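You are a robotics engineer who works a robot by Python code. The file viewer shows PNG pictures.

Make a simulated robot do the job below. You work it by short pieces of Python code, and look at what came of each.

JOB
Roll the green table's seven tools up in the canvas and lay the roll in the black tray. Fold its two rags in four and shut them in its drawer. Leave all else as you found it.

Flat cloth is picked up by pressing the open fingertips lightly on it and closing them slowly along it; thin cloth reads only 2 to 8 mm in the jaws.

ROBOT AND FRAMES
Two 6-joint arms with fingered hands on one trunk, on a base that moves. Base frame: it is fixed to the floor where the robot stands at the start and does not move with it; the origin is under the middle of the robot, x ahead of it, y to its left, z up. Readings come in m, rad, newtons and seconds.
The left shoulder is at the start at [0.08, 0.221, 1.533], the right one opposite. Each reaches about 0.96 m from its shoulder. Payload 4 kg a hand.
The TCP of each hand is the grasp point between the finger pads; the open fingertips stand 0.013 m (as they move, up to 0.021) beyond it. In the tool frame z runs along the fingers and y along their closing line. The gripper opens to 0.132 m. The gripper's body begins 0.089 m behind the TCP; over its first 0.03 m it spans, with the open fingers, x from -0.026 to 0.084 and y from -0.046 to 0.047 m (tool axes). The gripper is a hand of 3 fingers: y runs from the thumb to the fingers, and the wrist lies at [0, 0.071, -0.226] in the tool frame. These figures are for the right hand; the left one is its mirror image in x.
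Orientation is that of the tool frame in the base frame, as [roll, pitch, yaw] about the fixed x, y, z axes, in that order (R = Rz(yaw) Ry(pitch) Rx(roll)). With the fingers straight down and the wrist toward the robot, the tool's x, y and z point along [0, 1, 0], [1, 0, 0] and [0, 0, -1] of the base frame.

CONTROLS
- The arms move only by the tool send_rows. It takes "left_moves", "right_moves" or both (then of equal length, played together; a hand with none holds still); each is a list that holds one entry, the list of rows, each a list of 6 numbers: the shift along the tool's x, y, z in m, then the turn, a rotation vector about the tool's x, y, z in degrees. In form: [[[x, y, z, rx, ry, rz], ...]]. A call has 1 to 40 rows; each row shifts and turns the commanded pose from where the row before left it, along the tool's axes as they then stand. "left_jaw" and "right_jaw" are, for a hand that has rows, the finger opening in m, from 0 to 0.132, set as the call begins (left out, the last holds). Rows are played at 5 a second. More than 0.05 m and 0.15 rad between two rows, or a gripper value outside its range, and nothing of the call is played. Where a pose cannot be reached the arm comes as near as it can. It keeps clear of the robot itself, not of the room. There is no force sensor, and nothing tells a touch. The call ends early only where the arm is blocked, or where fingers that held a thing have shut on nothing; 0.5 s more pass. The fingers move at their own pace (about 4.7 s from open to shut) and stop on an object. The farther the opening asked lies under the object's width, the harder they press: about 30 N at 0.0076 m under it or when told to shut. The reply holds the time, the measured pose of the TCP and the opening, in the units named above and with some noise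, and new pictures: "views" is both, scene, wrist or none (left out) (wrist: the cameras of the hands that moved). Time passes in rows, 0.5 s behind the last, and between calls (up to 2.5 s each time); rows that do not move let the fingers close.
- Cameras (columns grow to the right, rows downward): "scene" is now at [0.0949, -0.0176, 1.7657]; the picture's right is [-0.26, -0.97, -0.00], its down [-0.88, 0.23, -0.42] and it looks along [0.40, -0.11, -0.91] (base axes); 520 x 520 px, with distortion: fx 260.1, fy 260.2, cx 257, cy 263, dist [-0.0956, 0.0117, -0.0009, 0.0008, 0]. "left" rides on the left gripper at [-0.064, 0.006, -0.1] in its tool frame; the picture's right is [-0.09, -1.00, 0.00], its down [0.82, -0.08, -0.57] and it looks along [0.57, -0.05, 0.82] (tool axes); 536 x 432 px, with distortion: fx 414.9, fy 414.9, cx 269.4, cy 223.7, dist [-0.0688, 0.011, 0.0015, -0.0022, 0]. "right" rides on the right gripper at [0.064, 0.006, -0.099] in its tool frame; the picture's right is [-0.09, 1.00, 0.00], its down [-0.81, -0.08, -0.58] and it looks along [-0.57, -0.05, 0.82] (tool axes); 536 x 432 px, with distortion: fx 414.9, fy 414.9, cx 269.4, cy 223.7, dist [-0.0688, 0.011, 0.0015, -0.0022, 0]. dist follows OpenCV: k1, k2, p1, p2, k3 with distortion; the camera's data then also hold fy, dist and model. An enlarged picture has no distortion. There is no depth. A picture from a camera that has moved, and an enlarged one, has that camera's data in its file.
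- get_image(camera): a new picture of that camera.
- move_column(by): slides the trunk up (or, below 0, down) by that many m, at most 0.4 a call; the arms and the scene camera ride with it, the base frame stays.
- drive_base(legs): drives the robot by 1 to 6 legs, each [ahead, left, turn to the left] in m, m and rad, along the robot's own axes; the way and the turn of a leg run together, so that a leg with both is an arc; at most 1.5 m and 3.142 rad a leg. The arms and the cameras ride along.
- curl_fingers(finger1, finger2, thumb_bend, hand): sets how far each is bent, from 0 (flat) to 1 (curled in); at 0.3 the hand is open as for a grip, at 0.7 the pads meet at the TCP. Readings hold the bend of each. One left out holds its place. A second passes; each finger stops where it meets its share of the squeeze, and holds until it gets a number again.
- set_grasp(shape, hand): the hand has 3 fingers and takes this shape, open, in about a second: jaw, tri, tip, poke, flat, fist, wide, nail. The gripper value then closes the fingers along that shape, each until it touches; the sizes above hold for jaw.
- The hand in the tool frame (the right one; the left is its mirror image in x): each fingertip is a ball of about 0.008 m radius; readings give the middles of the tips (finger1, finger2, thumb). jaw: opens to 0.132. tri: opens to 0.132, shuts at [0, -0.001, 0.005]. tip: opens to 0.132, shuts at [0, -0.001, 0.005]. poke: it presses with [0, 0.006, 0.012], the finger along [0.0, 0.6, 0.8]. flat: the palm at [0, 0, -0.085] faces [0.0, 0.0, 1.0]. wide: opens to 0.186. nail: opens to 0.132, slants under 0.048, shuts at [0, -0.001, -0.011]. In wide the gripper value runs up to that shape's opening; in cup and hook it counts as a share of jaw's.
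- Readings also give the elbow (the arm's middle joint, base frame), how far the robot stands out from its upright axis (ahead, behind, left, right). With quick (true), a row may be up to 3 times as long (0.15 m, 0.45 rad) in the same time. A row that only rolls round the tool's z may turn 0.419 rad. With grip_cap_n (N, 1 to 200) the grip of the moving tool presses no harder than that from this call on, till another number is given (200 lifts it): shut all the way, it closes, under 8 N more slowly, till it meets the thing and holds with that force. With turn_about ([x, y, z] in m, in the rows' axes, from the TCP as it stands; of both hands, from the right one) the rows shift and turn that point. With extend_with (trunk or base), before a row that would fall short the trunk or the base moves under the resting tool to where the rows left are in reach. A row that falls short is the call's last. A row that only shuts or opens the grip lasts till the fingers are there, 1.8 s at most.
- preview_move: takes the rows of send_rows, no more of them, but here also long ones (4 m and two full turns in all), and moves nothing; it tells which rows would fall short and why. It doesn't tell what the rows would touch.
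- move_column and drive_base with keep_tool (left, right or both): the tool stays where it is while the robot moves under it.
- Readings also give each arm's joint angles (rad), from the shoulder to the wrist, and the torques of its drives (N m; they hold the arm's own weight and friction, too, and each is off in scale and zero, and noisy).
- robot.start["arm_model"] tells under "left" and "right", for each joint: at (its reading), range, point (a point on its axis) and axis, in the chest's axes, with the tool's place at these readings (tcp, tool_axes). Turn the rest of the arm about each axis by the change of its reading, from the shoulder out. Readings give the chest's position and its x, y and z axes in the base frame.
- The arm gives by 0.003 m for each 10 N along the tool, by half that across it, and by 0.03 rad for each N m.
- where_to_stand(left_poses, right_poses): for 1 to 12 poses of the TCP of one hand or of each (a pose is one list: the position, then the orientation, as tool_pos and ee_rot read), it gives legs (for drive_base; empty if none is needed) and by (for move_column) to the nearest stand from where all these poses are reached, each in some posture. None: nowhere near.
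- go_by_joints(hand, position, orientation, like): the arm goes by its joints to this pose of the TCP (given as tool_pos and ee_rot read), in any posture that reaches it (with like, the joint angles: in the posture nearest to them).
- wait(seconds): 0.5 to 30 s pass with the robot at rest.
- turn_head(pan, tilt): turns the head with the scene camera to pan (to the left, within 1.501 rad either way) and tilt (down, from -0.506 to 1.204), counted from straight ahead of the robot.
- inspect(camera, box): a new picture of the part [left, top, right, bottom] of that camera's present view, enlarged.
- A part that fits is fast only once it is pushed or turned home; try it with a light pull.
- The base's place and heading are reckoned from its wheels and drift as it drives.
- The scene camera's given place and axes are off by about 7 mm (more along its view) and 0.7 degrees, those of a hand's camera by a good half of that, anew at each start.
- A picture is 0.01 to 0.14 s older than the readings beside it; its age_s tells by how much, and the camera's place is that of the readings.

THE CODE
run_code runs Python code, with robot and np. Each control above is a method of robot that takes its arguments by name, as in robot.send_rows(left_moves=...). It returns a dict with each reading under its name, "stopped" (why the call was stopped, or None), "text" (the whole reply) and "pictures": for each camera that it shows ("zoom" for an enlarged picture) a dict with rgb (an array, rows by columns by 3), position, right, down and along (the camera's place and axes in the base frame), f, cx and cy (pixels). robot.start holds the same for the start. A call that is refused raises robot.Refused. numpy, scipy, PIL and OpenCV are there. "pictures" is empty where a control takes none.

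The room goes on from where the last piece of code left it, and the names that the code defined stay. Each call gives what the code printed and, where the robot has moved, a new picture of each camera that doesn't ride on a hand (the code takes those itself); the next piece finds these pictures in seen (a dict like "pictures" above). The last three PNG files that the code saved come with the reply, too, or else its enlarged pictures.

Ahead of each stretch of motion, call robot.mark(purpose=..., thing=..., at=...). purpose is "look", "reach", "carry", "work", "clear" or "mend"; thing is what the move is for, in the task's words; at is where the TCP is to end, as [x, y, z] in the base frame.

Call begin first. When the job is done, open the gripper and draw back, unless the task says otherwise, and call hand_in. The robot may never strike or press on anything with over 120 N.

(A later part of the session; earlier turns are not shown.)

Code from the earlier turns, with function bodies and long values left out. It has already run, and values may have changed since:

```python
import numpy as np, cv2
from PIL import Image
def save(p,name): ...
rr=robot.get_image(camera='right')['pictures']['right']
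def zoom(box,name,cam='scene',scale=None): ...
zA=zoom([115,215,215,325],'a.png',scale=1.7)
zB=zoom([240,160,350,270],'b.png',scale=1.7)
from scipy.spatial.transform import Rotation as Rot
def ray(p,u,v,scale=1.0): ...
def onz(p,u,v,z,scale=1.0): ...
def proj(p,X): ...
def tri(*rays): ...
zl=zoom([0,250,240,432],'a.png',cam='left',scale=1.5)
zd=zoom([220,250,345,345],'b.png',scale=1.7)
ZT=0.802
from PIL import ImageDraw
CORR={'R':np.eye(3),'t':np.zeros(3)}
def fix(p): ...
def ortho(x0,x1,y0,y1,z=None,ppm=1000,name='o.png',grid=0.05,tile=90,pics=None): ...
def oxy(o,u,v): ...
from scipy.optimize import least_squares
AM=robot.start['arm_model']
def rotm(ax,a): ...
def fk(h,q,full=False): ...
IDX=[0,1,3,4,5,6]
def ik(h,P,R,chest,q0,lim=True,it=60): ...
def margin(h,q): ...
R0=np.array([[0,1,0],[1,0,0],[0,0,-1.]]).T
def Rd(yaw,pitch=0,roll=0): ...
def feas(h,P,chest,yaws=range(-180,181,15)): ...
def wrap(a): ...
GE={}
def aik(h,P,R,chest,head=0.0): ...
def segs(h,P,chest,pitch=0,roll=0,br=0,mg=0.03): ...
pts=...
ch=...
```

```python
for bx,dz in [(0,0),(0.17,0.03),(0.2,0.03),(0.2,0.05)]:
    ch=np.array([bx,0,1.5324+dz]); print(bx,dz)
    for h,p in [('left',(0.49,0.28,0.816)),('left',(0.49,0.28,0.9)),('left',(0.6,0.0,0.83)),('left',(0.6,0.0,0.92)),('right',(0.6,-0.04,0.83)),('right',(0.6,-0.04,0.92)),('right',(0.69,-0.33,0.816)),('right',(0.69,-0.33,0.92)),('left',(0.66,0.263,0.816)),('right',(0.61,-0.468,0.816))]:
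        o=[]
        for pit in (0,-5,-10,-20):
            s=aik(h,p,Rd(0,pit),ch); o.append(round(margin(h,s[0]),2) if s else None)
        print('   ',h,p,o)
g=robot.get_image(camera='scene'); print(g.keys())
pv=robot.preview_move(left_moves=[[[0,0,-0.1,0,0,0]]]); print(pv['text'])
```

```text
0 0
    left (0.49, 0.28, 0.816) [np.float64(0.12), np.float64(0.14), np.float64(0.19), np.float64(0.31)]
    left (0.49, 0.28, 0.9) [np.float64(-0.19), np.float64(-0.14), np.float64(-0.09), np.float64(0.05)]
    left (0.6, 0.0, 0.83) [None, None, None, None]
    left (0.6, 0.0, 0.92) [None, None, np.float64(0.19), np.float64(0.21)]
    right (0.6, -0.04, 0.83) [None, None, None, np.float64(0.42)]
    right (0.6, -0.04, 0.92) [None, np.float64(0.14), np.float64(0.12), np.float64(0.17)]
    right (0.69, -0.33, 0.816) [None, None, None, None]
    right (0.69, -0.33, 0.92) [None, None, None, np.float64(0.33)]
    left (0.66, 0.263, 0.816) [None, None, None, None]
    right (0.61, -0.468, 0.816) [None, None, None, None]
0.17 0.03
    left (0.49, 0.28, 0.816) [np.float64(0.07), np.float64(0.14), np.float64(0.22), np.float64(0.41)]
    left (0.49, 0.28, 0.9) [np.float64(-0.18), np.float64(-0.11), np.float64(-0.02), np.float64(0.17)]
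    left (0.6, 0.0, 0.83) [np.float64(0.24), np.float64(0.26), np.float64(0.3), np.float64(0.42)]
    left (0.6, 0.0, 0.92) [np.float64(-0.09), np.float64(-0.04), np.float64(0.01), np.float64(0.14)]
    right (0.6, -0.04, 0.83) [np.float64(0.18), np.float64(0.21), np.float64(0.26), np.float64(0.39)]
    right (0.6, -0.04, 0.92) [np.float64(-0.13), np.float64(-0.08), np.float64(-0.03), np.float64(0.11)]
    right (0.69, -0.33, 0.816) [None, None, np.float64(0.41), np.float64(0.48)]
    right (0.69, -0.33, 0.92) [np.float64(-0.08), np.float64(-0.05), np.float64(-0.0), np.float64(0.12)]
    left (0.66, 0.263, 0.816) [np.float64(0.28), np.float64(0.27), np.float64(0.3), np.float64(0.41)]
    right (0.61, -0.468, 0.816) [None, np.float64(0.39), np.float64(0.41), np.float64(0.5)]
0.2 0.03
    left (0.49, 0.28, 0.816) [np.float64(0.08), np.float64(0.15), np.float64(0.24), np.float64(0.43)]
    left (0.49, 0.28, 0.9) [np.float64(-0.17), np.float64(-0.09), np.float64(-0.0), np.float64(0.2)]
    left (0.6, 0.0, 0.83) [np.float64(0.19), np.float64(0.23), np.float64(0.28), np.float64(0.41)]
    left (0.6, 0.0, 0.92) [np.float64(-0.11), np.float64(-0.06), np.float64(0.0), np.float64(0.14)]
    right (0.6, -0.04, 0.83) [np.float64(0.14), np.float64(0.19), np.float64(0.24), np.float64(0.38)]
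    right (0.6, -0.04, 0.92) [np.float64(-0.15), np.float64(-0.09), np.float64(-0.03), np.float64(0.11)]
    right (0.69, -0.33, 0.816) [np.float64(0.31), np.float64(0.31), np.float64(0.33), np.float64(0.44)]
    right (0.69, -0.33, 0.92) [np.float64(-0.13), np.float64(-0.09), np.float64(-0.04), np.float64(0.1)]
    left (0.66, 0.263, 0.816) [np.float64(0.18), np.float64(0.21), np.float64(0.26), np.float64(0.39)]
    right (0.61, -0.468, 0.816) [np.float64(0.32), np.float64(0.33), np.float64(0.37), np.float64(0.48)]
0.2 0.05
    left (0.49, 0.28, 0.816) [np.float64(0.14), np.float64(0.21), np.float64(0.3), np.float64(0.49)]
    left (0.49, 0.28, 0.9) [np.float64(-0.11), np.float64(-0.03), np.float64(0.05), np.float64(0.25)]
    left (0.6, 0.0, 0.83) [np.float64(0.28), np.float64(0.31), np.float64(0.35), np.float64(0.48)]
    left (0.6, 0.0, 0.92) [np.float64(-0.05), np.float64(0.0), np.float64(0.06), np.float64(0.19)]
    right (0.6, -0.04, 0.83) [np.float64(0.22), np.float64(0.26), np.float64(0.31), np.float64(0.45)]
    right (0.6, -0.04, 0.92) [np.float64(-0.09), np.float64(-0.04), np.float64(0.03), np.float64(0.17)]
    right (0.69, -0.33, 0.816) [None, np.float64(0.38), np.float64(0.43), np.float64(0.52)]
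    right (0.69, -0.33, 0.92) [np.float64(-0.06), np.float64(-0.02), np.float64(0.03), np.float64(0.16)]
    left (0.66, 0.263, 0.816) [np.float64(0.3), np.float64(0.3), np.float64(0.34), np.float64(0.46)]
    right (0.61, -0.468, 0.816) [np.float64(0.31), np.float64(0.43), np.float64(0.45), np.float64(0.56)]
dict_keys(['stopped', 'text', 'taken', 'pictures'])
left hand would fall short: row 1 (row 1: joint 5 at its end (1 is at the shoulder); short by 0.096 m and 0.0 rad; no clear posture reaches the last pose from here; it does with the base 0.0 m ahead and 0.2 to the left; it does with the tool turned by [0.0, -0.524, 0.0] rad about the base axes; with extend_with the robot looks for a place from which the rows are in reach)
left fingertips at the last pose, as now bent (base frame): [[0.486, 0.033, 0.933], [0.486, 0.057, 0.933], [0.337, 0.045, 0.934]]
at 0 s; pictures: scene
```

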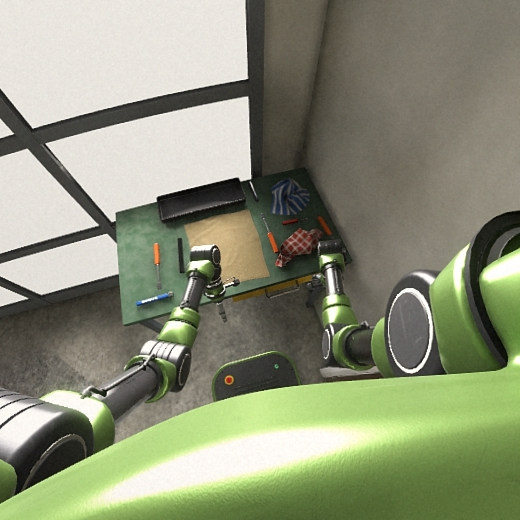

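```python
HS=('left','right')
LAST={'r':robot.start}
def Rof(p): return Rd(p[3],p[4],p[5])
def meas(h,r=None):
    r=r or LAST['r']; return np.array(r[h+'_tool_pos']),Rot.from_euler('xyz',r[h+'_ee_rot']).as_matrix()
def topose(P,R,near):
    f=lambda a: Rot.from_matrix(Rd(*a).T@R).as_rotvec()
    return np.r_[P,least_squares(f,np.array(near[3:],float)).x]
CMD={h:topose(*meas(h),[0,0,0,0,0,0]) for h in HS}
def sync(hs=HS):
    for h in hs: CMD[h]=topose(*meas(h),CMD[h])
def dist6(a,b,v,w):
    return max(np.linalg.norm(a[:3]-b[:3])/v, np.linalg.norm(Rot.from_matrix(Rof(a).T@Rof(b)).as_rotvec())/w, np.linalg.norm(np.radians(a[3:]-b[3:]))/w*0.999)
def path(p0,wps,v=0.04,w=0.14,blend=0.4,n=None,ease=True):
    """poses for each row along a polyline with rounded corners; a waypoint may carry a 7th number: the step on the way to it"""
    pts=[np.array(p0,float)]+[np.array(list(p[:6])+[0]*(6-len(p[:6])),float) for p in wps]
    vs=[(p[6] if len(p)>6 else v) for p in wps]
    D=[pts[0]];V=[vs[0]]
    for i in range(1,len(pts)):
        a=D[-1];b=pts[i]
        if i<len(pts)-1 and blend>0:
            l0=dist6(pts[i-1],b,.04,.14);l1=dist6(b,pts[i+1],.04,.14); r=blend*min(l0,l1)
            s=b+(pts[i-1]-b)*r/max(l0,1e-9); e=b+(pts[i+1]-b)*r/max(l1,1e-9)
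            for t in np.linspace(0,1,41)[1:]: D.append(a+(s-a)*t);V.append(vs[i-1])
            for t in np.linspace(0,1,21)[1:]: D.append((1-t)**2*s+2*t*(1-t)*b+t*t*e);V.append(vs[i-1]+(vs[i]-vs[i-1])*t)
        else:
            for t in np.linspace(0,1,41)[1:]: D.append(a+(b-a)*t);V.append(vs[i-1])
    D=np.array(D); S=np.r_[0,np.cumsum([dist6(D[i],D[i+1],V[i+1],w)+1e-9 for i in range(len(D)-1)])]
    T=S[-1]; N=max(1,int(np.ceil(T+(1.0 if ease else 0)-1e-6)))
    if n: N=max(N,n)
    wts=np.ones(N)
    if ease and N>=3: wts[0]=wts[-1]=0.5
    s=np.cumsum(wts)/wts.sum()*T
    return [np.array([np.interp(x,S,D[:,k]) for k in range(6)]) for x in s]
def rows_of(p0,ps):
    out=[];a=p0
    for b in ps:
        Ra=Rof(a); out.append([float(x) for x in np.r_[Ra.T@(b[:3]-a[:3]),np.degrees(Rot.from_matrix(Ra.T@Rof(b)).as_rotvec())]]); a=b
    return out
def chk(h,ps,chest=None,head=None,quiet=False):
    r=LAST['r']; chest=np.array(r['chest position']) if chest is None else chest
    head=r['robot x, y, heading'][2] if head is None else head
    qc=np.array(r[h+'_joint angles']); br=0 if qc[5]<0 else 1
    ms=[];qp=None;jump=0
    for p in ps:
        s=aik(h,p[:3],Rof(p),chest,head)
        if not s: ms.append(-9); continue
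        ms.append(margin(h,s[br]))
        if qp is not None: jump=max(jump,np.abs(s[br]-qp).max())
        qp=s[br]
    i=int(np.argmin(ms))
    if not quiet: print(f'  chk {h}: {len(ps)} rows, min margin {ms[i]:.2f} at row {i} {np.round(ps[i],3)}, max joint step {jump:.2f}')
    return ms[i],jump
def status(r=None,hs=HS):
    r=r or LAST['r']
    for h in hs:
        P,R=meas(h,r); e=np.degrees(Rot.from_matrix(R@Rof(CMD[h]).T).as_rotvec())
        print(f"  {h}: pos {P} err mm {np.round((P-CMD[h][:3])*1000,1)} deg {np.round(e,1)} width {r[h+'_gripper_width']} bend {r[h+'_bend']}")
    print('  t',r['time'],'stopped',r['stopped'],'chest',r['chest position'])
def play(L=None,R=None,lj=None,rj=None,views='none',force=False,quiet=False,**kw):
    P={'left':L,'right':R}; J={'left':lj,'right':rj}
    for h in HS:
        if P[h] is None and J[h] is not None: P[h]=[CMD[h].copy()]
    act=[h for h in HS if P[h] is not None]; N=max(len(P[h]) for h in act)
    for h in act:
        P[h]=list(P[h])+[P[h][-1]]*(N-len(P[h]))
        m,j=chk(h,P[h],quiet=True)
        if (m<0.0 or j>1.0) and not force:
            chk(h,P[h]); raise RuntimeError('path not feasible')
    for s in range(0,N,40):
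        a={}
        for h in act:
            a[h+'_moves']=[rows_of(CMD[h],P[h][s:s+40])]
            if J[h] is not None and s==0: a[h+'_jaw']=float(J[h])
        if views!='none' and s+40>=N: a['views']=views
        r=robot.send_rows(**a,**kw); LAST['r']=r
        for h in act: CMD[h]=P[h][min(s+40,N)-1].copy()
        if r['stopped']:
            print('STOPPED',r['stopped']); print(r['text']); break
    if not quiet: status(r,act)
    return r
def hold(h,n): return [CMD[h].copy()]*n
def column(by,**kw):
    r=robot.move_column(by=by,**kw); LAST['r']=r; sync(); status(); return r
print(CMD)
ch=np.array([0.003,0,1.5724])
Lp=path(CMD['left']+[0,0,.04,0,0,0],[(0.42,0.10,0.885,40,-5,0),(0.44,0.263,0.93,90,0,0)])
Rp=path(CMD['right']+[0,0,.04,0,0,0],[(0.345,-0.33,0.865,35,-5,0),(0.42,-0.22,0.93,90,0,0)])
chk('left',Lp,ch);chk('right',Rp,ch)
```

```text
{'left': array([0.4131, 0.0441, 0.8378, 0.0119, 0.0913, 0.1146]), 'right': array([ 0.344 , -0.3495,  0.7989,  0.0119,  0.0913,  0.1146])}
  chk left: 13 rows, min margin 0.02 at row 0 [ 0.414  0.049  0.878  3.749 -0.385  0.104], max joint step 0.10
  chk right: 13 rows, min margin 0.08 at row 0 [ 0.344 -0.347  0.842  3.741 -0.451  0.102], max joint step 0.11
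at 0 s; pictures: none, as the robot has not moved
```

```python
robot.mark(purpose='reach',thing='tyre levers',at=[0.66,0.263,0.93])
column(0.04)
Lp=path(CMD['left'],[(0.42,0.10,0.885,40,-5,0),(0.43,0.263,0.93,90,0,0)])
Rp=path(CMD['right'],[(0.345,-0.33,0.865,35,-5,0),(0.41,-0.22,0.93,90,0,0)])
pv=robot.preview_move(left_moves=[rows_of(CMD['left'],Lp)],right_moves=[rows_of(CMD['right'],Rp)]); print(pv['text'])
if 'short' not in pv['text'].split('fingertips')[0] or 'no row' in pv['text']:
    r=play(Lp,Rp,lj=0.05,rj=0.05,views='wrist')
    P1={k:v for k,v in r['pictures'].items()}; R1=r
    save(P1['left'],'l.png');save(P1['right'],'r.png')
    print(r['text'])
```

```text
left: pos [0.4136 0.0441 0.8774] err mm [0. 0. 0.] deg [-0. -0. -0.] width 0.1318 bend [0.3, 0.3, 0.3]
  right: pos [ 0.3444 -0.3496  0.8384] err mm [0. 0. 0.] deg [0. 0. 0.] width 0.1318 bend [0.3, 0.3, 0.3]
  t 1.2 stopped None chest [0.0032, -0.0011, 1.5722]
every row is in reach
left fingertips at the last pose, as now bent (base frame): [[0.441, 0.338, 0.926], [0.417, 0.338, 0.926], [0.429, 0.189, 0.927]]
right fingertips at the last pose, as now bent (base frame): [[0.397, -0.145, 0.926], [0.421, -0.145, 0.926], [0.409, -0.294, 0.927]]
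  left: pos [0.4296 0.2645 0.9302] err mm [-0.4  1.5  0.2] deg [-0.1  0.1 -0.3] width 0.0505 bend [0.55, 0.55, 0.55]
  right: pos [ 0.4091 -0.2189  0.9308] err mm [-0.9  1.1  0.8] deg [-0.1  0.1 -0.3] width 0.0499 bend [0.55, 0.55, 0.55]
  t 4.9 stopped None chest [0.0024, 0.0005, 1.5722]
time: 4.9
left_tool_pos: [0.4296, 0.2645, 0.9302]
left_ee_rot: [-3.14, -0.002, 3.136]
left_gripper_width: 0.0505
left_shape: jaw
left_bend: [0.55, 0.55, 0.55]
left_fingertips: [[-0.0122, 0.0333, 0.0046], [0.0119, 0.0327, 0.0052], [-0.0002, -0.0338, 0.0047]]
left_joint angles: [0.318, -0.035, 0.0, 1.6, 0.674, -1.773, 1.316]
left_joint torques: [-0.23, 7.41, -0.16, 6.63, 0.42, -0.16, 0.13]
left_elbow: [0.104, 0.229, 1.196]
right_tool_pos: [0.4091, -0.2189, 0.9308]
right_ee_rot: [-3.14, -0.002, 3.136]
right_gripper_width: 0.0499
right_shape: jaw
right_bend: [0.55, 0.55, 0.55]
right_fingertips: [[0.0115, 0.033, 0.0047], [-0.0121, 0.0335, 0.005], [-0.0009, -0.0341, 0.0033]]
right_joint angles: [-0.218, -0.117, 0.0, 1.686, -0.688, -1.714, -1.398]
right_joint torques: [0.25, 4.5, -0.1, 5.52, -0.53, -0.06, -0.06]
right_elbow: [0.074, -0.222, 1.195]
left joints allow a turn about the tool's z of: [0.349, -1.571]
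right joints allow a turn about the tool's z of: [0.524, -1.396]
trunk travel left (down, up): [-0.825, 0.015]
robot x, y, heading: [0.0029, 0.0017, -0.002]
stands out: [0.52, 0.29, 0.4, 0.31]
chest position: [0.0024, 0.0005, 1.5722]
chest axes: [[1.0, 0.0, -0.0015], [0.0, 1.0, -0.0003], [0.0015, 0.0003, 1.0]]
head pan, tilt: [-0.26, 1.14]
at 5 s; pictures: scene, l.png, r.png
```

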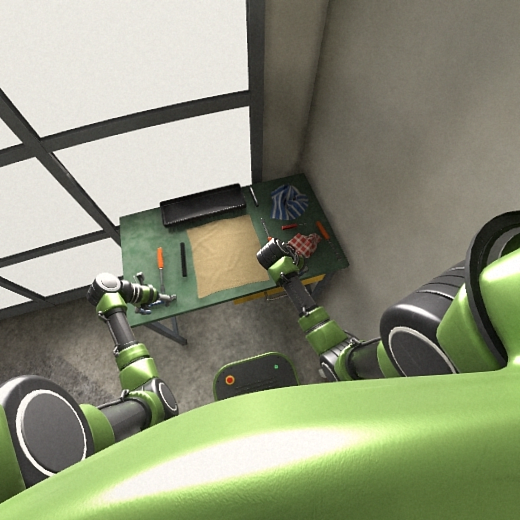

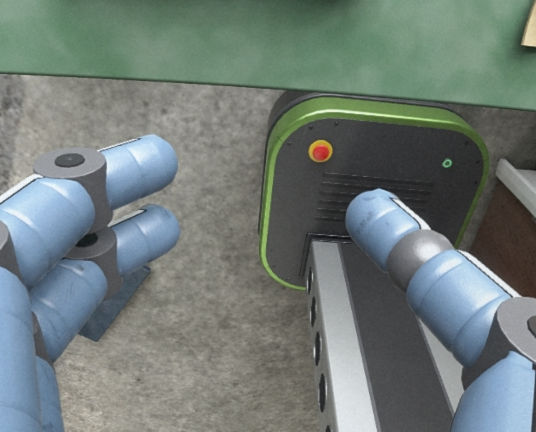

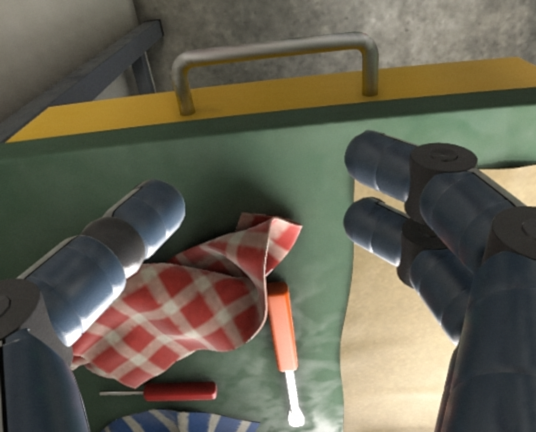

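```python
c1=zoom([235,165,335,265],'a.png',scale=1.7)
c2=zoom([70,195,370,432],'b.png',cam='right',scale=1.6)
c3=zoom([215,240,330,330],'c.png',scale=1.7)
print(c2['rgb'].shape)
```

```text
(434, 536, 3)
at 5 s; pictures: a.png, b.png, c.png
```

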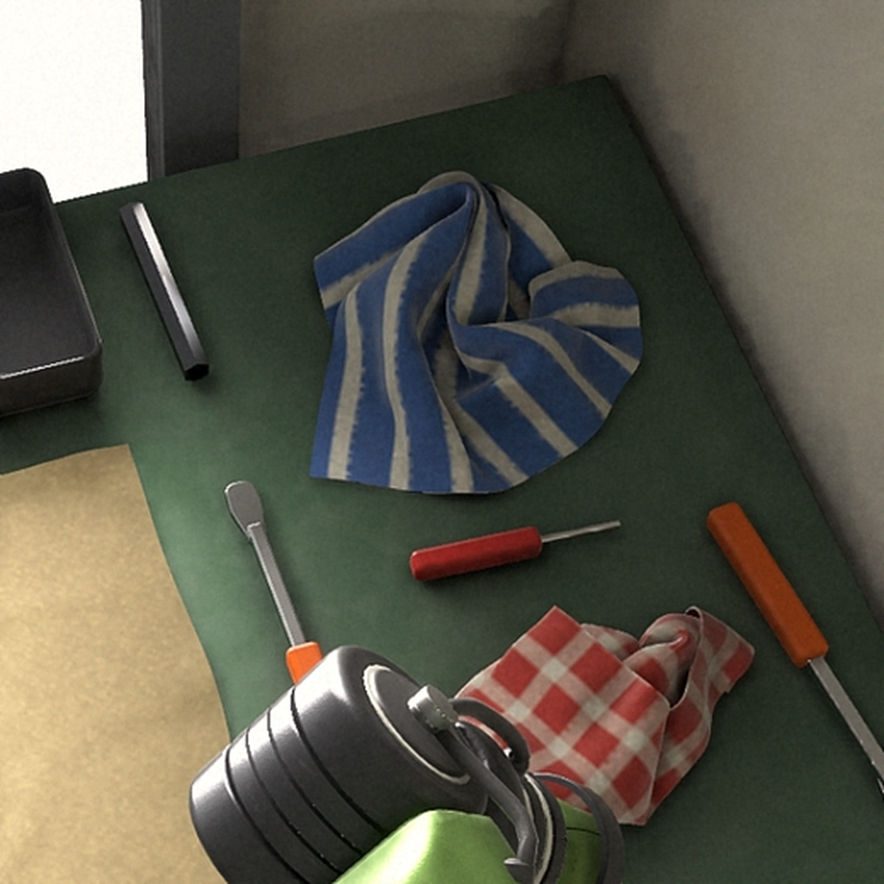

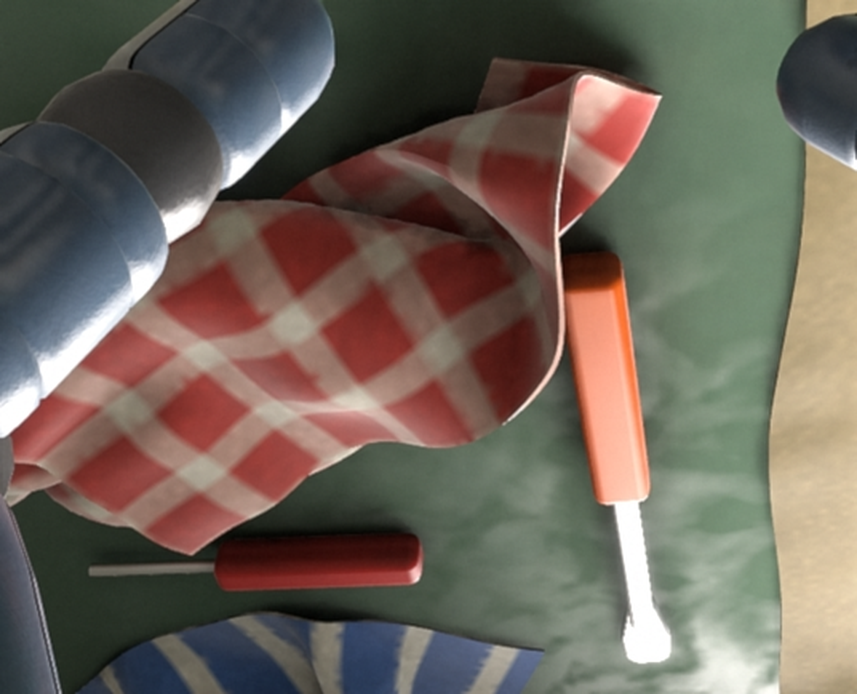

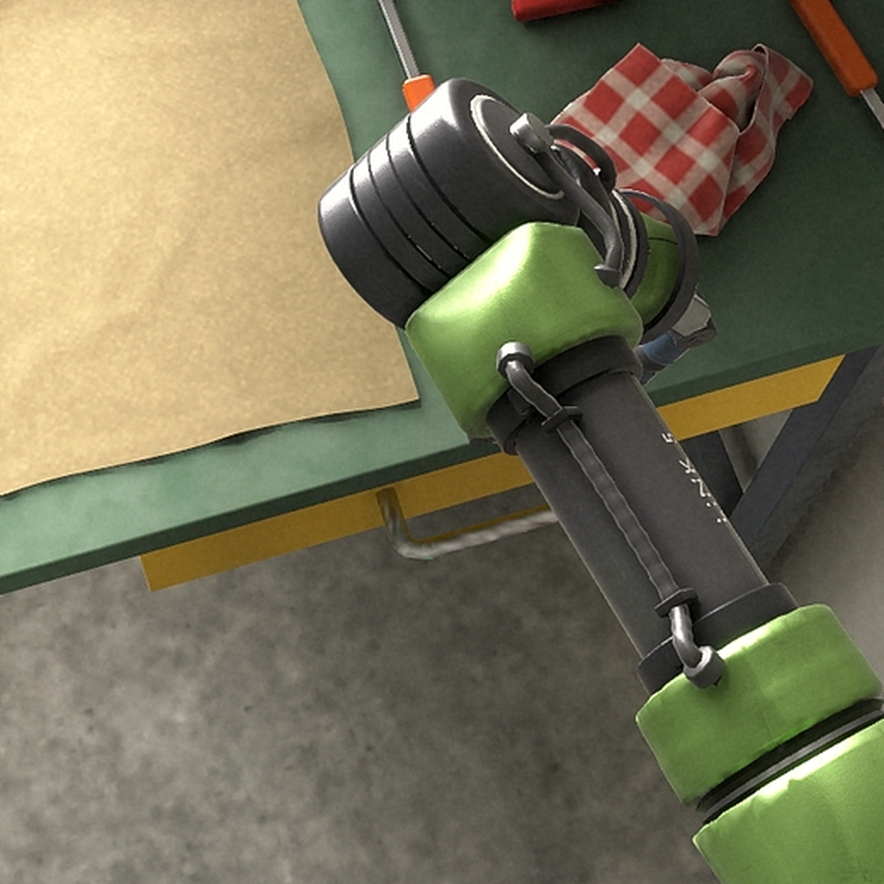

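```python
c4=zoom([120,235,215,330],'a.png',scale=1.7)
c5=zoom([0,0,536,200],'b.png',cam='right',scale=2)
c6=zoom([400,0,536,130],'c.png',cam='left',scale=1)
print(c5['rgb'].shape,c6['rgb'].shape)
```

```text
(434, 536, 3) (434, 536, 3)
at 5 s; pictures: a.png, b.png, c.png
```

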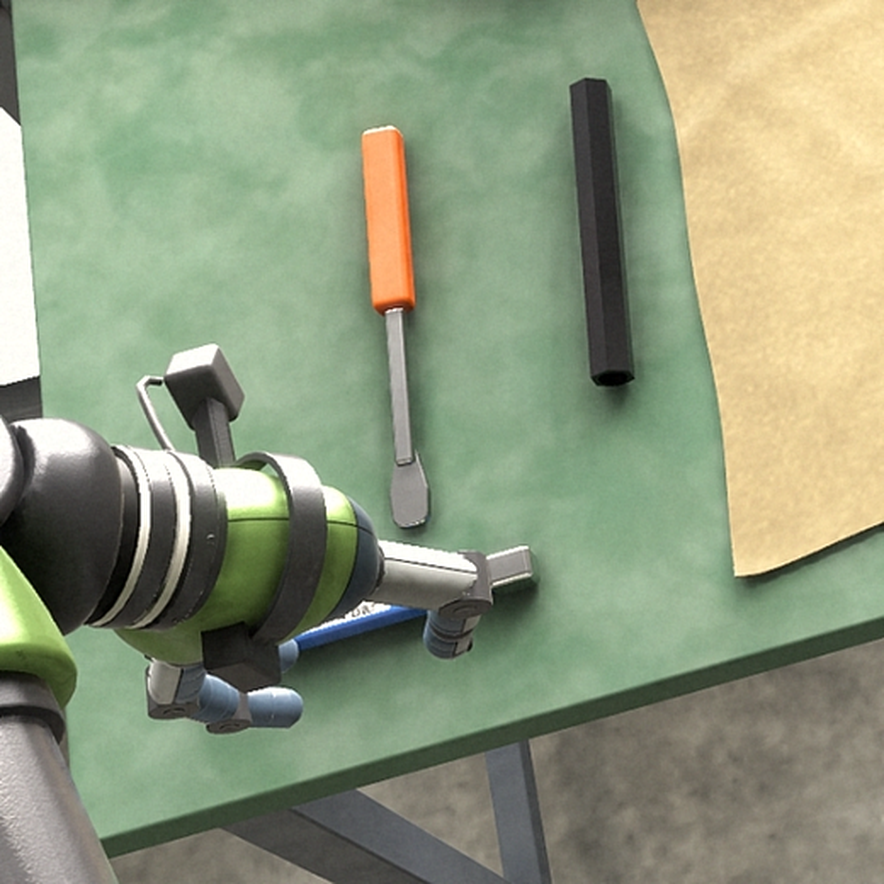

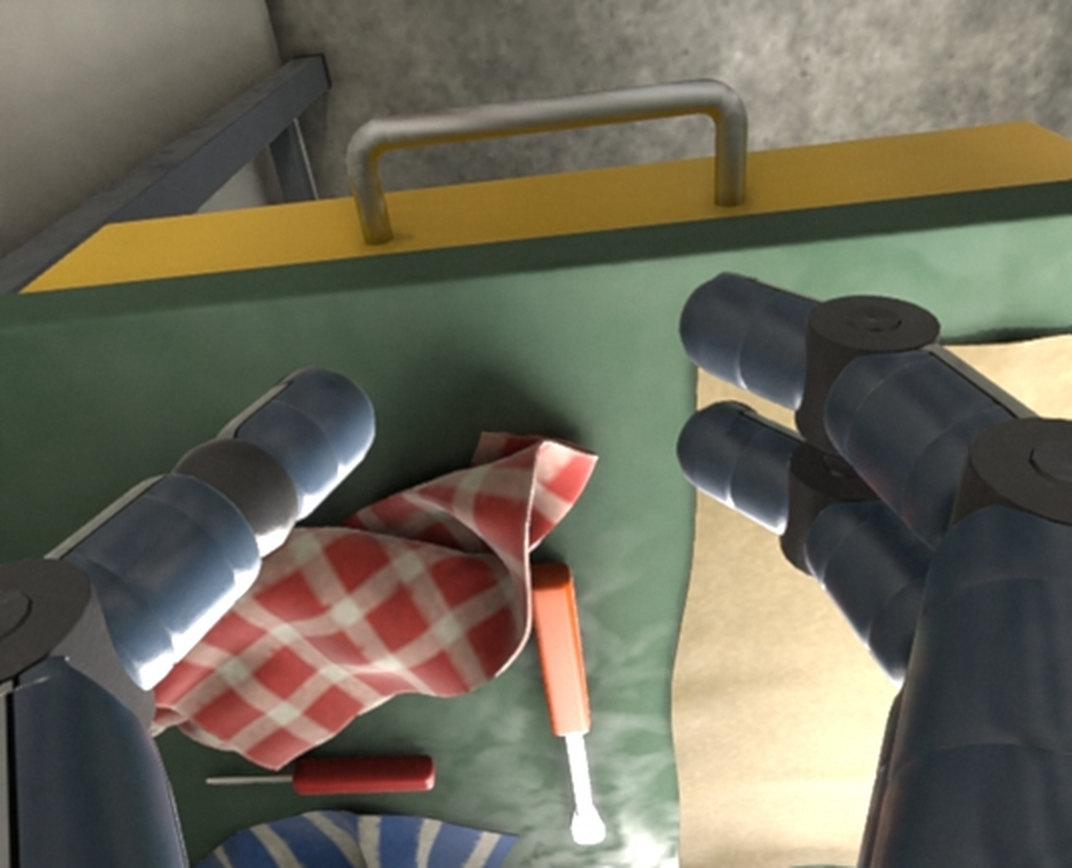

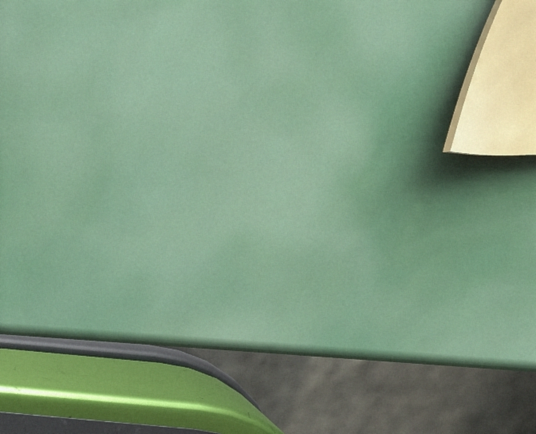

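```python
def tips(h,r):
    P,R=meas(h,r); return np.array(r[h+'_fingertips'])@R.T+P
def meta(p): return {k:v for k,v in p.items() if k!='rgb'}
print(proj(c5,tips('right',R1))*2+.5); print(proj(c4,tips('left',R1))*1.7+.35); print(proj(P1['left'],tips('left',R1))); print(proj(zd,tips('left',robot.start))*1.7+.35);print(proj(zd,tips('right',robot.start))*1.7+.35)
OBS=[];KNOWN={}
def ob(name,cam,p,u,v,s=1.0,sig=1.0):
    OBS.append((name,cam,meta(p),(u+.5)/s-.5,(v+.5)/s-.5,sig))
ob('g1','left',zl,282,640,1.5,4);ob('g1','scene',zA,512,610,1.7,1.5);ob('g1','scene',c4,526,547,1.7,1.5)
ob('g2','left',zl,360,640,1.5,4);ob('g2','scene',zA,518,636,1.7,1.5);ob('g2','scene',c4,533,573,1.7,1.5)
ob('cnl','left',zl,455,283,1.5,2);ob('cnl','left',c6,447,152,1,3);ob('cnl','scene',c4,735,576,1.7)
ob('redtip','right',c2,89,571,1.6);ob('redtip','scene',c1,620,524,1.7);ob('redtip','scene',zB,531,479,1.7)
ob('rc1','right',c2,192,554,1.6);ob('rc1','scene',c1,556,606,1.7);ob('rc1','scene',zB,473,554,1.7)
ob('rc2','right',c2,661,96,1.6);ob('rc2','scene',zB,280,847,1.7);ob('rc2','scene',zd,389,211,1.7)
ob('rc3','right',c2,493,59,1.6);ob('rc3','scene',zB,360,851,1.7)
ob('bc1','right',c2,545,651,1.6,2);ob('bc1','scene',c1,309,477,1.7);ob('bc1','scene',zB,244,435,1.7)
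ob('spoon','right',c2,648,661,1.6,2);ob('spoon','scene',c1,237,482,1.7,2)
ob('dl','right',c5,1031,122,2);ob('dl','scene',c3,152,591,1.7);ob('dl','scene',zd,98,472,1.7)
ob('dr','right',c5,106,224,2);ob('dr','scene',c3,815,402,1.7);ob('dr','right',rr,438,181,1)
ob('leg','right',c5,323,55,2);ob('leg','right',rr,336,43,1);ob('leg','scene',zd,610,507,1.7,1.5)
ob('hl','right',c5,730,199,2,2);ob('hl','scene',zd,319,381,1.7,2.5)
ob('hr','right',c5,377,236,2,2);ob('hr','scene',zd,535,319,1.7,2.5)
tr=tips('right',R1);tl=tips('left',R1)
for n,X,uv in [('t0',tr[0],(735,326)),('t1',tr[1],(725,450)),('t2',tr[2],(325,420))]:
    KNOWN[n]=X; ob(n,'right',c5,*uv,2,2.5)
for n,X,uv in [('t3',tl[0],(150,162)),('t4',tl[1],(155,228)),('t5',tl[2],(372,215))]:
    KNOWN[n]=X; ob(n,'left',P1['left'],*uv,1,2.5)
KNOWN['t6']=tl[1]; ob('t6','scene',c4,285,707,1.7,2)
KNOWN['t7']=tips('left',robot.start)[2]; ob('t7','scene',zd,37,596,1.7,2)
CAL={c:np.zeros(6) for c in ('scene','left','right')}
def fixc(p,c):
    q=dict(p); M=np.stack([p['right'],p['down'],p['along']],1); M2=M@Rot.from_rotvec(c[:3]).as_matrix()
    q['right'],q['down'],q['along']=M2[:,0],M2[:,1],M2[:,2]; q['position']=np.asarray(p['position'])+M@c[3:]; return q
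def BA(verbose=True):
    names=sorted({o[0] for o in OBS if o[0] not in KNOWN}); cams=('scene','left','right')
    X0=[tri(*[ray(fixc(o[2],CAL[o[1]]),o[3],o[4]) for o in OBS if o[0]==n])[0] for n in names]
    sg={'scene':np.r_[[0.008]*3,0.005,0.005,0.008],'left':np.r_[[0.005]*3,0.003,0.003,0.004],'right':np.r_[[0.005]*3,0.003,0.003,0.004]}
    def res(x):
        C={c:x[6*i:6*i+6] for i,c in enumerate(cams)}; X=dict(zip(names,x[18:].reshape(-1,3))); X.update(KNOWN)
        r=[C[c]/sg[c] for c in cams]
        for n,c,p,u,v,s in OBS:
            d=np.linalg.norm(X[n]-p['position']); se=np.hypot(s,p['f']*np.hypot(0.0005/d,0.001))
            r.append((proj(fixc(p,C[c]),X[n])[0]-[u,v])/se)
        return np.concatenate(r)
    s=least_squares(res,np.r_[np.concatenate([CAL[c] for c in cams]),np.ravel(X0)],x_scale=0.01,loss='soft_l1',f_scale=2)
    cov=np.sqrt(np.diag(np.linalg.inv(s.jac.T@s.jac)))
    for i,c in enumerate(cams): CAL[c]=s.x[6*i:6*i+6]; print(c,np.degrees(CAL[c][:3]),CAL[c][3:]*1000,'+-',cov[6*i+3:6*i+6]*1000)
    X=dict(zip(names,s.x[18:].reshape(-1,3)))
    if verbose:
        for i,n in enumerate(names): print(n,X[n],np.round(cov[18+3*i:21+3*i]*1000,1))
        rr_=s.fun[18:].reshape(-1,2); print([(o[0],o[1],np.round(e,1).tolist()) for o,e in zip(OBS,rr_) if np.abs(e).max()>1.8])
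    CORR['R']=Rot.from_rotvec(CAL['scene'][:3]).as_matrix(); CORR['t']=CAL['scene'][3:]
    return X
XP=BA()
```

```text
[[755.5837 319.6343]
 [748.4405 451.6715]
 [317.917  431.8838]]
[[257.9552 604.6992]
 [264.8612 662.8238]
 [432.59   591.5824]]
[[154.8968 152.7063]
 [162.1386 223.6235]
 [384.7954 208.3822]]
[[ -8.5906 298.599 ]
 [-51.4728 308.1748]
 [ 25.6053 561.7345]]
[[648.6554 276.3922]
 [688.6696 265.9764]
 [764.4896 514.0817]]
scene [ 0.5533 -0.0467  0.499 ] [-2.3239 -6.7985 -7.4599] +- [3.4887 4.4784 3.1754]
left [0.0135 0.0263 0.0046] [ 2.5829 -1.6994 -3.217 ] +- [0.8463 0.7917 1.4649]
right [-0.1555  0.3164 -0.1827] [ 0.9837  0.5557 -5.0351] +- [0.8744 0.7501 1.807 ]
bc1 [ 0.7695 -0.2605  0.7977] [4.  2.  4.1]
cnl [0.4659 0.134  0.8095] [0.7 0.9 1.3]
dl [0.4451 0.0006 0.6632] [1.5 1.5 4. ]
dr [ 0.4517 -0.4258  0.6652] [3.1 5.  8.5]
g1 [0.5021 0.2218 0.8178] [1.4 1.8 2.2]
g2 [0.4884 0.2205 0.8178] [1.3 1.8 2.2]
hl [ 0.4469 -0.144   0.7236] [ 3.6  2.1 10.4]
hr [ 0.455  -0.2894  0.7065] [ 64.7  46.3 190.6]
leg [ 0.4675 -0.4636  0.0514] [ 9.  13.  54.4]
rc1 [ 0.6331 -0.3475  0.8394] [3.1 2.  3.2]
rc2 [ 0.5112 -0.2039  0.8007] [2.9 1.  4.6]
rc3 [ 0.4988 -0.2445  0.7971] [4.6 1.5 7.5]
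redtip [ 0.6913 -0.4095  0.8048] [3.5 2.6 3.6]
spoon [ 0.775  -0.2212  0.8004] [5.2 2.  4.4]
[]
at 5 s; pictures: none, as the robot has not moved
```

```python
ZT=0.798
robot.mark(purpose='reach',thing='tyre levers',at=[0.65,0.263,0.93])
r=robot.drive_base(legs=[[0.22,0,0]]); LAST['r']=r; sync(); status(); print(r['robot x, y, heading'])
R2=r
def wcam(h): return fixc(robot.get_image(camera=h)['pictures'][h],CAL[h])
l2=robot.get_image(camera='left')['pictures']['left']; r2=robot.get_image(camera='right')['pictures']['right']
Image.fromarray(np.hstack([l2['rgb'],r2['rgb']])).resize((2144,864),Image.LANCZOS).save('w.png')
O1=ortho(0.38,1.0,-0.56,0.46,ppm=1300,tile=110)
```

```text
left: pos [0.6512 0.263  0.9293] err mm [0. 0. 0.] deg [-0.  0. -0.] width 0.0505 bend [0.55, 0.55, 0.55]
  right: pos [ 0.6308 -0.22    0.9301] err mm [0. 0. 0.] deg [ 0. -0. -0.] width 0.0499 bend [0.55, 0.55, 0.55]
  t 6.6 stopped None chest [0.2304, -0.0006, 1.5722]
[0.2207, -0.0039, -0.0]
at 7 s; pictures: scene, o.png
```

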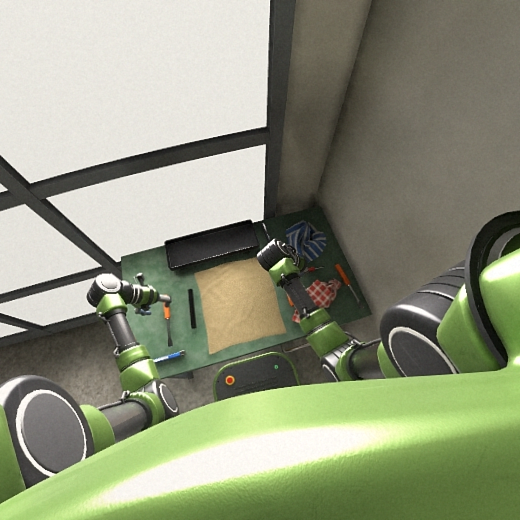

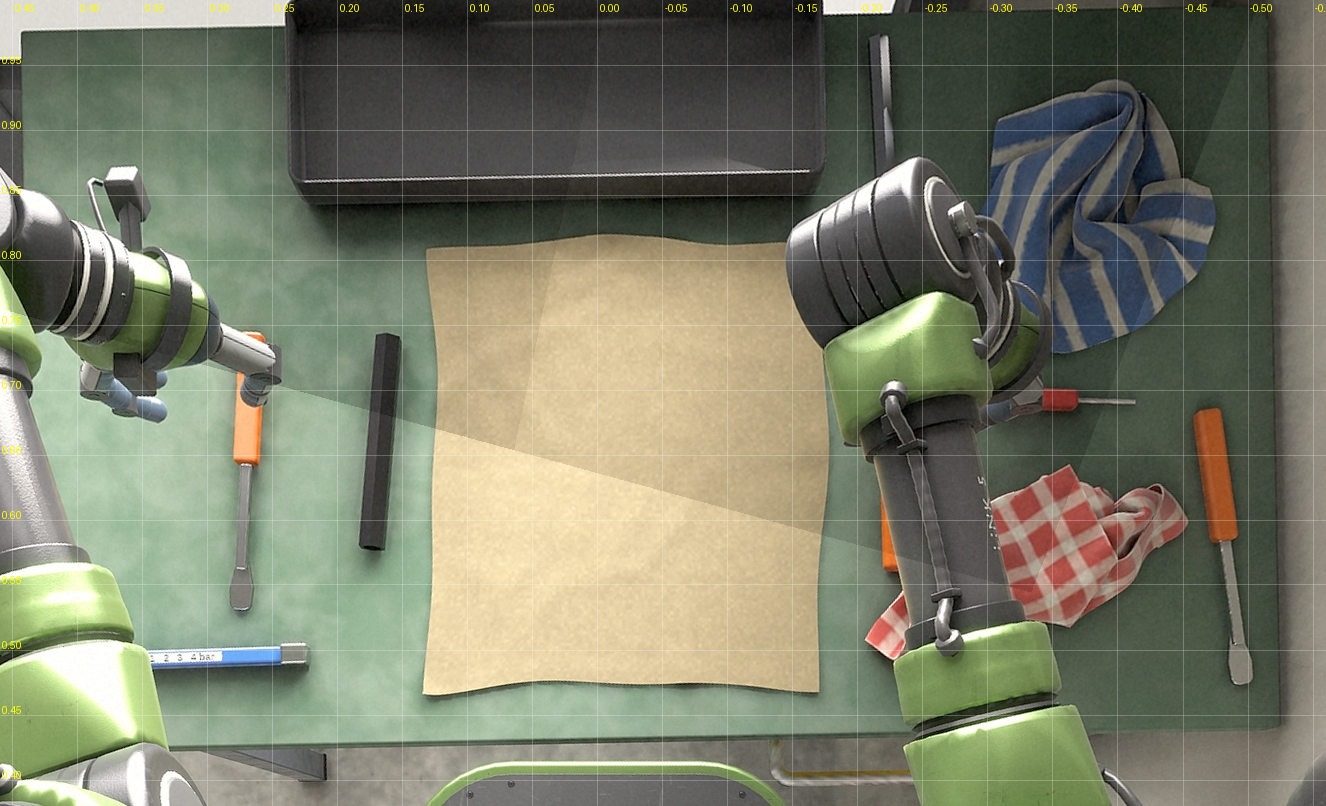

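```python
Image.fromarray(l2['rgb']).resize((1072,864),Image.LANCZOS).save('l.png')
Image.fromarray(r2['rgb']).resize((1072,864),Image.LANCZOS).save('r.png')
d1=zoom([140,275,225,360],'a.png',scale=1.7)
```

```text
at 7 s; pictures: l.png, r.png, a.png
```

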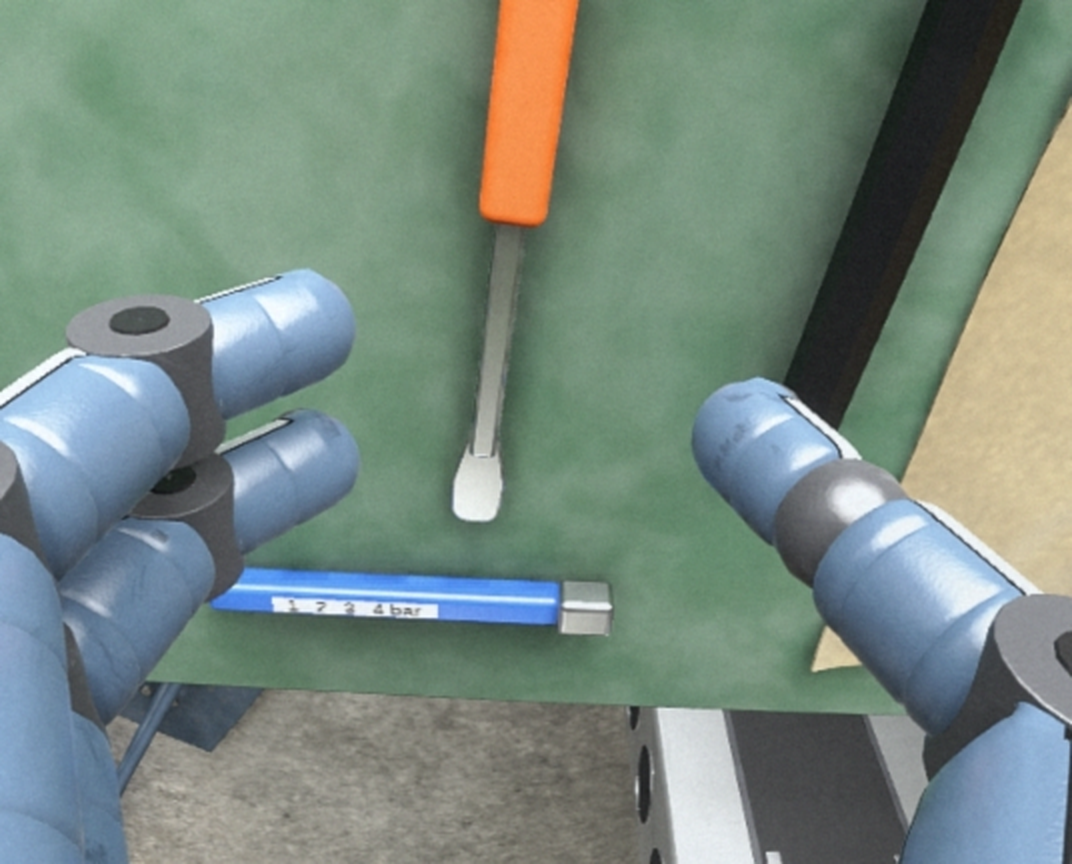

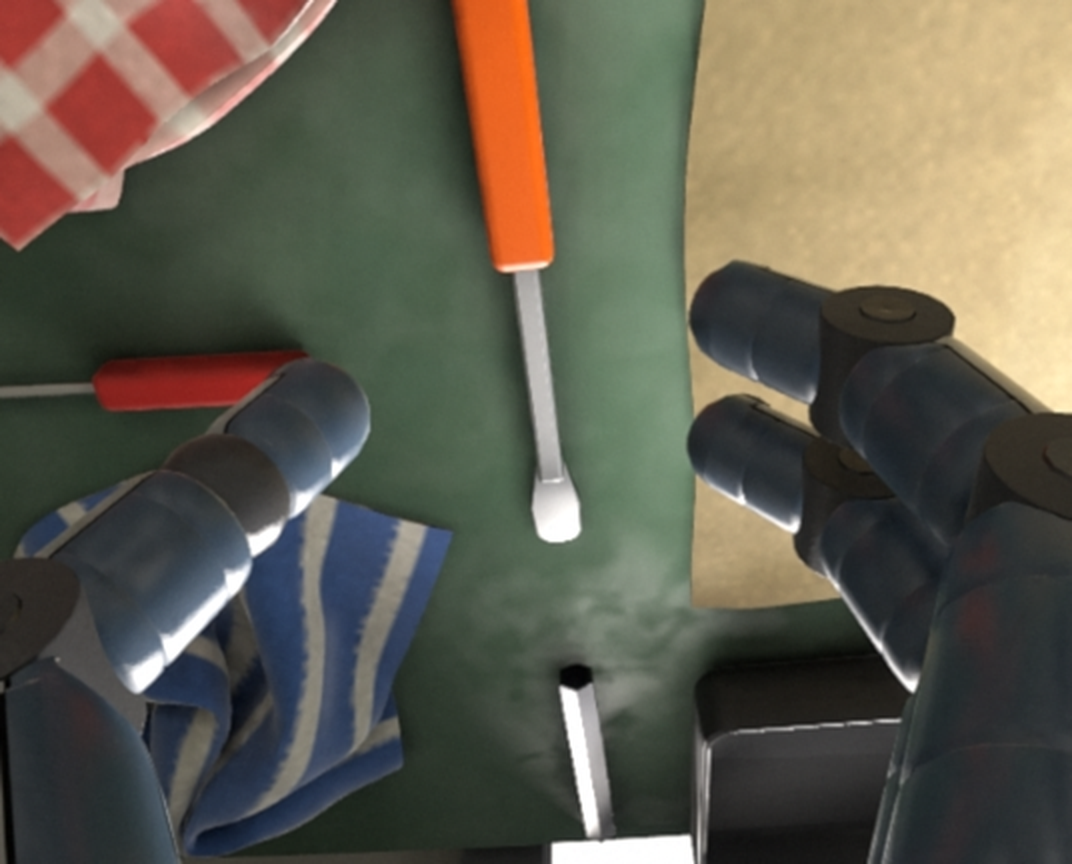

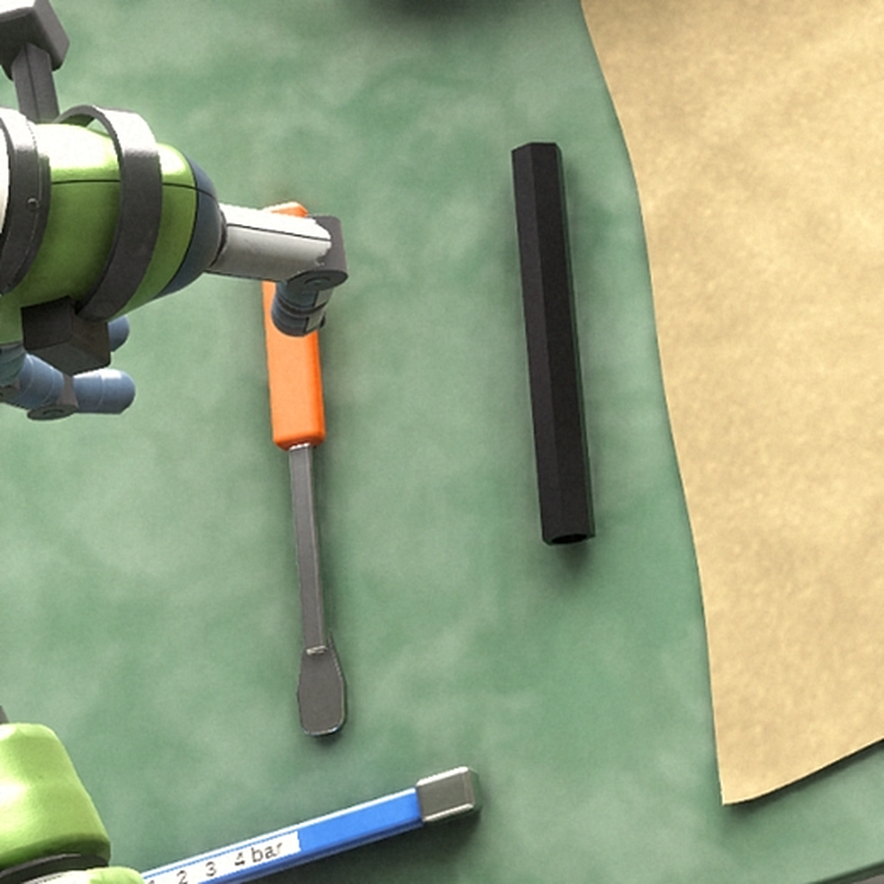

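```python
def tile_for(o,X):
    best=None
    for p in o['pics']:
        uv=proj(p,X)[0]; m=min(uv[0],uv[1],520-uv[0],520-uv[1])
        if best is None or m>best[0]: best=(m,p,uv)
    return best[1],best[2]
CORR_O1=dict(CORR); CAL_O1=CAL['scene'].copy()
def unfix(p,c):
    q=dict(p); M2=np.stack([p['right'],p['down'],p['along']],1); M=M2@Rot.from_rotvec(c[:3]).as_matrix().T
    q['right'],q['down'],q['along']=M[:,0],M[:,1],M[:,2]; q['position']=np.asarray(p['position'])-M@c[3:]; return q
def ob_o(name,o,cal,u,v,sig=1.5):
    p,uv=tile_for(o,np.r_[oxy(o,u+.5,v+.5),o['z']]); ob(name,'scene',unfix(p,cal),*uv,1,sig)
ob('G1','left',l2,609,604,2);ob('G1','scene',d1,467,768,1.7,2)
ob('G2','left',l2,608,632,2);ob('G2','scene',d1,473,801,1.7,2)
ob('CNL','left',l2,812,671,2);ob('CNL','scene',d1,723,804,1.7)
ob('SPL','left',l2,474,520,2);ob('SPL','scene',d1,324,734,1.7)
ob('SHL','left',l2,485,456,2);ob('SHL','scene',d1,317,650,1.7)
ob('HL','left',l2,513,222,2,2);ob('HL','scene',d1,299,443,1.7,2)
ob('RC1','right',r2,19,249,2);ob_o('RC1',O1,CAL_O1,1070,464)
ob('BC2','right',r2,402,764,2);ob_o('BC2',O1,CAL_O1,996,117)
ob('RH','right',r2,94,388,2,1.5);ob_o('RH',O1,CAL_O1,1079,401)
XP=BA()
F=lambda p,c: fixc(p,CAL[c])
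print('M junction',tri(ray(F(r2,'right'),524,268,2),ray(F(c2,'right'),623,503,1.6)))
print('M spoon',tri(ray(F(r2,'right'),557,541,2),ray(F(c2,'right'),648,661,1.6)))
print('BC1',tri(ray(F(r2,'right'),453,532,2),ray(F(c2,'right'),545,651,1.6)))
print('RC1',tri(ray(F(r2,'right'),19,249,2),ray(F(c2,'right'),192,554,1.6)))
print('chrome near',tri(ray(F(r2,'right'),576,677,2),ray(F(c1,'scene'),196,371,1.7)))
print('canvas far right',tri(ray(F(r2,'right'),693,606,2),ray(F(c1,'scene'),128,444,1.7)))
print('tray rim',tri(ray(F(r2,'right'),708,741,2),ray(F(c1,'scene'),95,352,1.7)))
for n,p,c,pts_,s,z in [('L handle',l2,'left',[(486,150),(555,150),(499,5),(577,5)],2,0.809),('M handle',r2,'right',[(490,230),(552,230),(454,5),(528,5)],2,0.809),('black',d1,'scene',[(536,143),(568,537)],1.7,0.812),('L ends',c4,'scene',[(382,127),(393,306)],1.7,0.812),('M ends',zB,'scene',[(234,592),(289,738)],1.7,0.812),('R',c1,'scene',[(723,507),(811,655)],1.7,0.812),('red',c1,'scene',[(412,564),(541,538)],1.7,0.812),('chrome',c1,'scene',[(131,206),(196,366)],1.7,0.809),('gauge',zA,'scene',[(217,706),(515,623)],1.7,0.815)]:
    print(n,[onz(F(p,c),u,v,z,s) for u,v in pts_])
```

```text
scene [ 0.5653 -0.0497  0.5214] [-2.3346 -6.4518 -8.4953] +- [3.4415 4.3133 2.6596]
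left [ 0.002   0.0619 -0.0387] [ 2.4944 -1.7368 -3.1304] +- [0.8379 0.7893 1.4411]
right [-0.1437  0.3086 -0.1799] [ 1.0004  0.5541 -4.9406] +- [0.8705 0.7446 1.7964]
BC2 [ 0.9097 -0.3074  0.7978] [4.6 2.2 4.5]
CNL [0.4638 0.133  0.8111] [1.3 1.1 2.3]
G1 [0.5006 0.2217 0.8158] [1.6 1.1 2.4]
G2 [0.4882 0.2205 0.8181] [1.6 1.1 2.3]
HL [0.6391 0.267  0.812 ] [1.3 1.2 3.5]
RC1 [ 0.6294 -0.3496  0.8384] [2.3 4.3 6.7]
RH [ 0.6877 -0.3672  0.8072] [3.7 4.5 7.4]
SHL [0.5591 0.2706 0.8102] [1.3 0.9 2.3]
SPL [0.5286 0.273  0.8068] [1.3 1.  2.3]
bc1 [ 0.7698 -0.2606  0.7973] [3.9 2.  4.1]
cnl [0.4659 0.1341 0.8095] [0.7 0.9 1.3]
dl [0.4453 0.0009 0.6625] [1.5 1.4 3.9]
dr [ 0.4517 -0.4258  0.6651] [3.1 4.9 8.5]
g1 [0.5021 0.2223 0.8175] [1.4 1.6 2.2]
g2 [0.4884 0.221  0.8175] [1.3 1.6 2.1]
hl [ 0.447  -0.1439  0.7231] [ 3.7  2.1 10.3]
hr [ 0.4536 -0.2885  0.7101] [ 65.3  46.8 192.6]
leg [ 0.4673 -0.4634  0.0515] [ 8.8 12.8 53.6]
rc1 [ 0.6332 -0.3476  0.8392] [3.  2.  3.2]
rc2 [ 0.5111 -0.2039  0.8007] [2.8 1.  4.5]
rc3 [ 0.4985 -0.2445  0.7974] [4.5 1.5 7.4]
redtip [ 0.6914 -0.4097  0.8045] [3.4 2.6 3.6]
spoon [ 0.7753 -0.2213  0.8001] [5.1 2.  4.4]
[]
M junction (array([ 0.6566, -0.224 ,  0.814 ]), [0.0005135710753854999, 0.0005135710753855082])
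M spoon (array([ 0.7676, -0.2221,  0.8044]), [0.0009449357440039514, 0.0009449357440039939])
BC1 (array([ 0.7624, -0.2602,  0.8016]), [0.0008426113294677095, 0.0008426113294677278])
RC1 (array([ 0.6276, -0.3453,  0.8434]), [0.0006543541266207373, 0.000654354126620659])
chrome near (array([ 0.8577, -0.2207,  0.7934]), [8.962706966117411e-05, 8.96270696611553e-05])
canvas far right (array([ 0.8193, -0.1707,  0.7929]), [0.0010655375193515887, 0.0010655375193514363])
tray rim (array([ 0.8623, -0.1661,  0.8255]), [0.00185415129713833, 0.0018541512971384])
L handle [array([0.657 , 0.2753, 0.809 ]), array([0.6586, 0.2574, 0.809 ]), array([0.6919, 0.2741, 0.809 ]), array([0.6936, 0.2555, 0.809 ])]
M handle [array([ 0.6465, -0.2333,  0.809 ]), array([ 0.6479, -0.2159,  0.809 ]), array([ 0.5884, -0.2353,  0.809 ]), array([ 0.5899, -0.2173,  0.809 ])]
black [array([0.7371, 0.1582, 0.812 ]), array([0.5753, 0.1719, 0.812 ])]
L ends [array([0.7413, 0.2633, 0.812 ]), array([0.6418, 0.2689, 0.812 ])]
M ends [array([ 0.6605, -0.2224,  0.812 ]), array([ 0.5654, -0.2247,  0.812 ])]
R [array([ 0.6826, -0.4632,  0.812 ]), array([ 0.5852, -0.4738,  0.812 ])]
red [array([ 0.6928, -0.293 ,  0.812 ]), array([ 0.69  , -0.3635,  0.812 ])]
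chrome [array([ 0.9684, -0.2126,  0.809 ]), array([ 0.8493, -0.2184,  0.809 ])]
gauge [array([0.4926, 0.369 , 0.815 ]), array([0.4962, 0.2223, 0.815 ])]
at 7 s; pictures: none, as the robot has not moved
```

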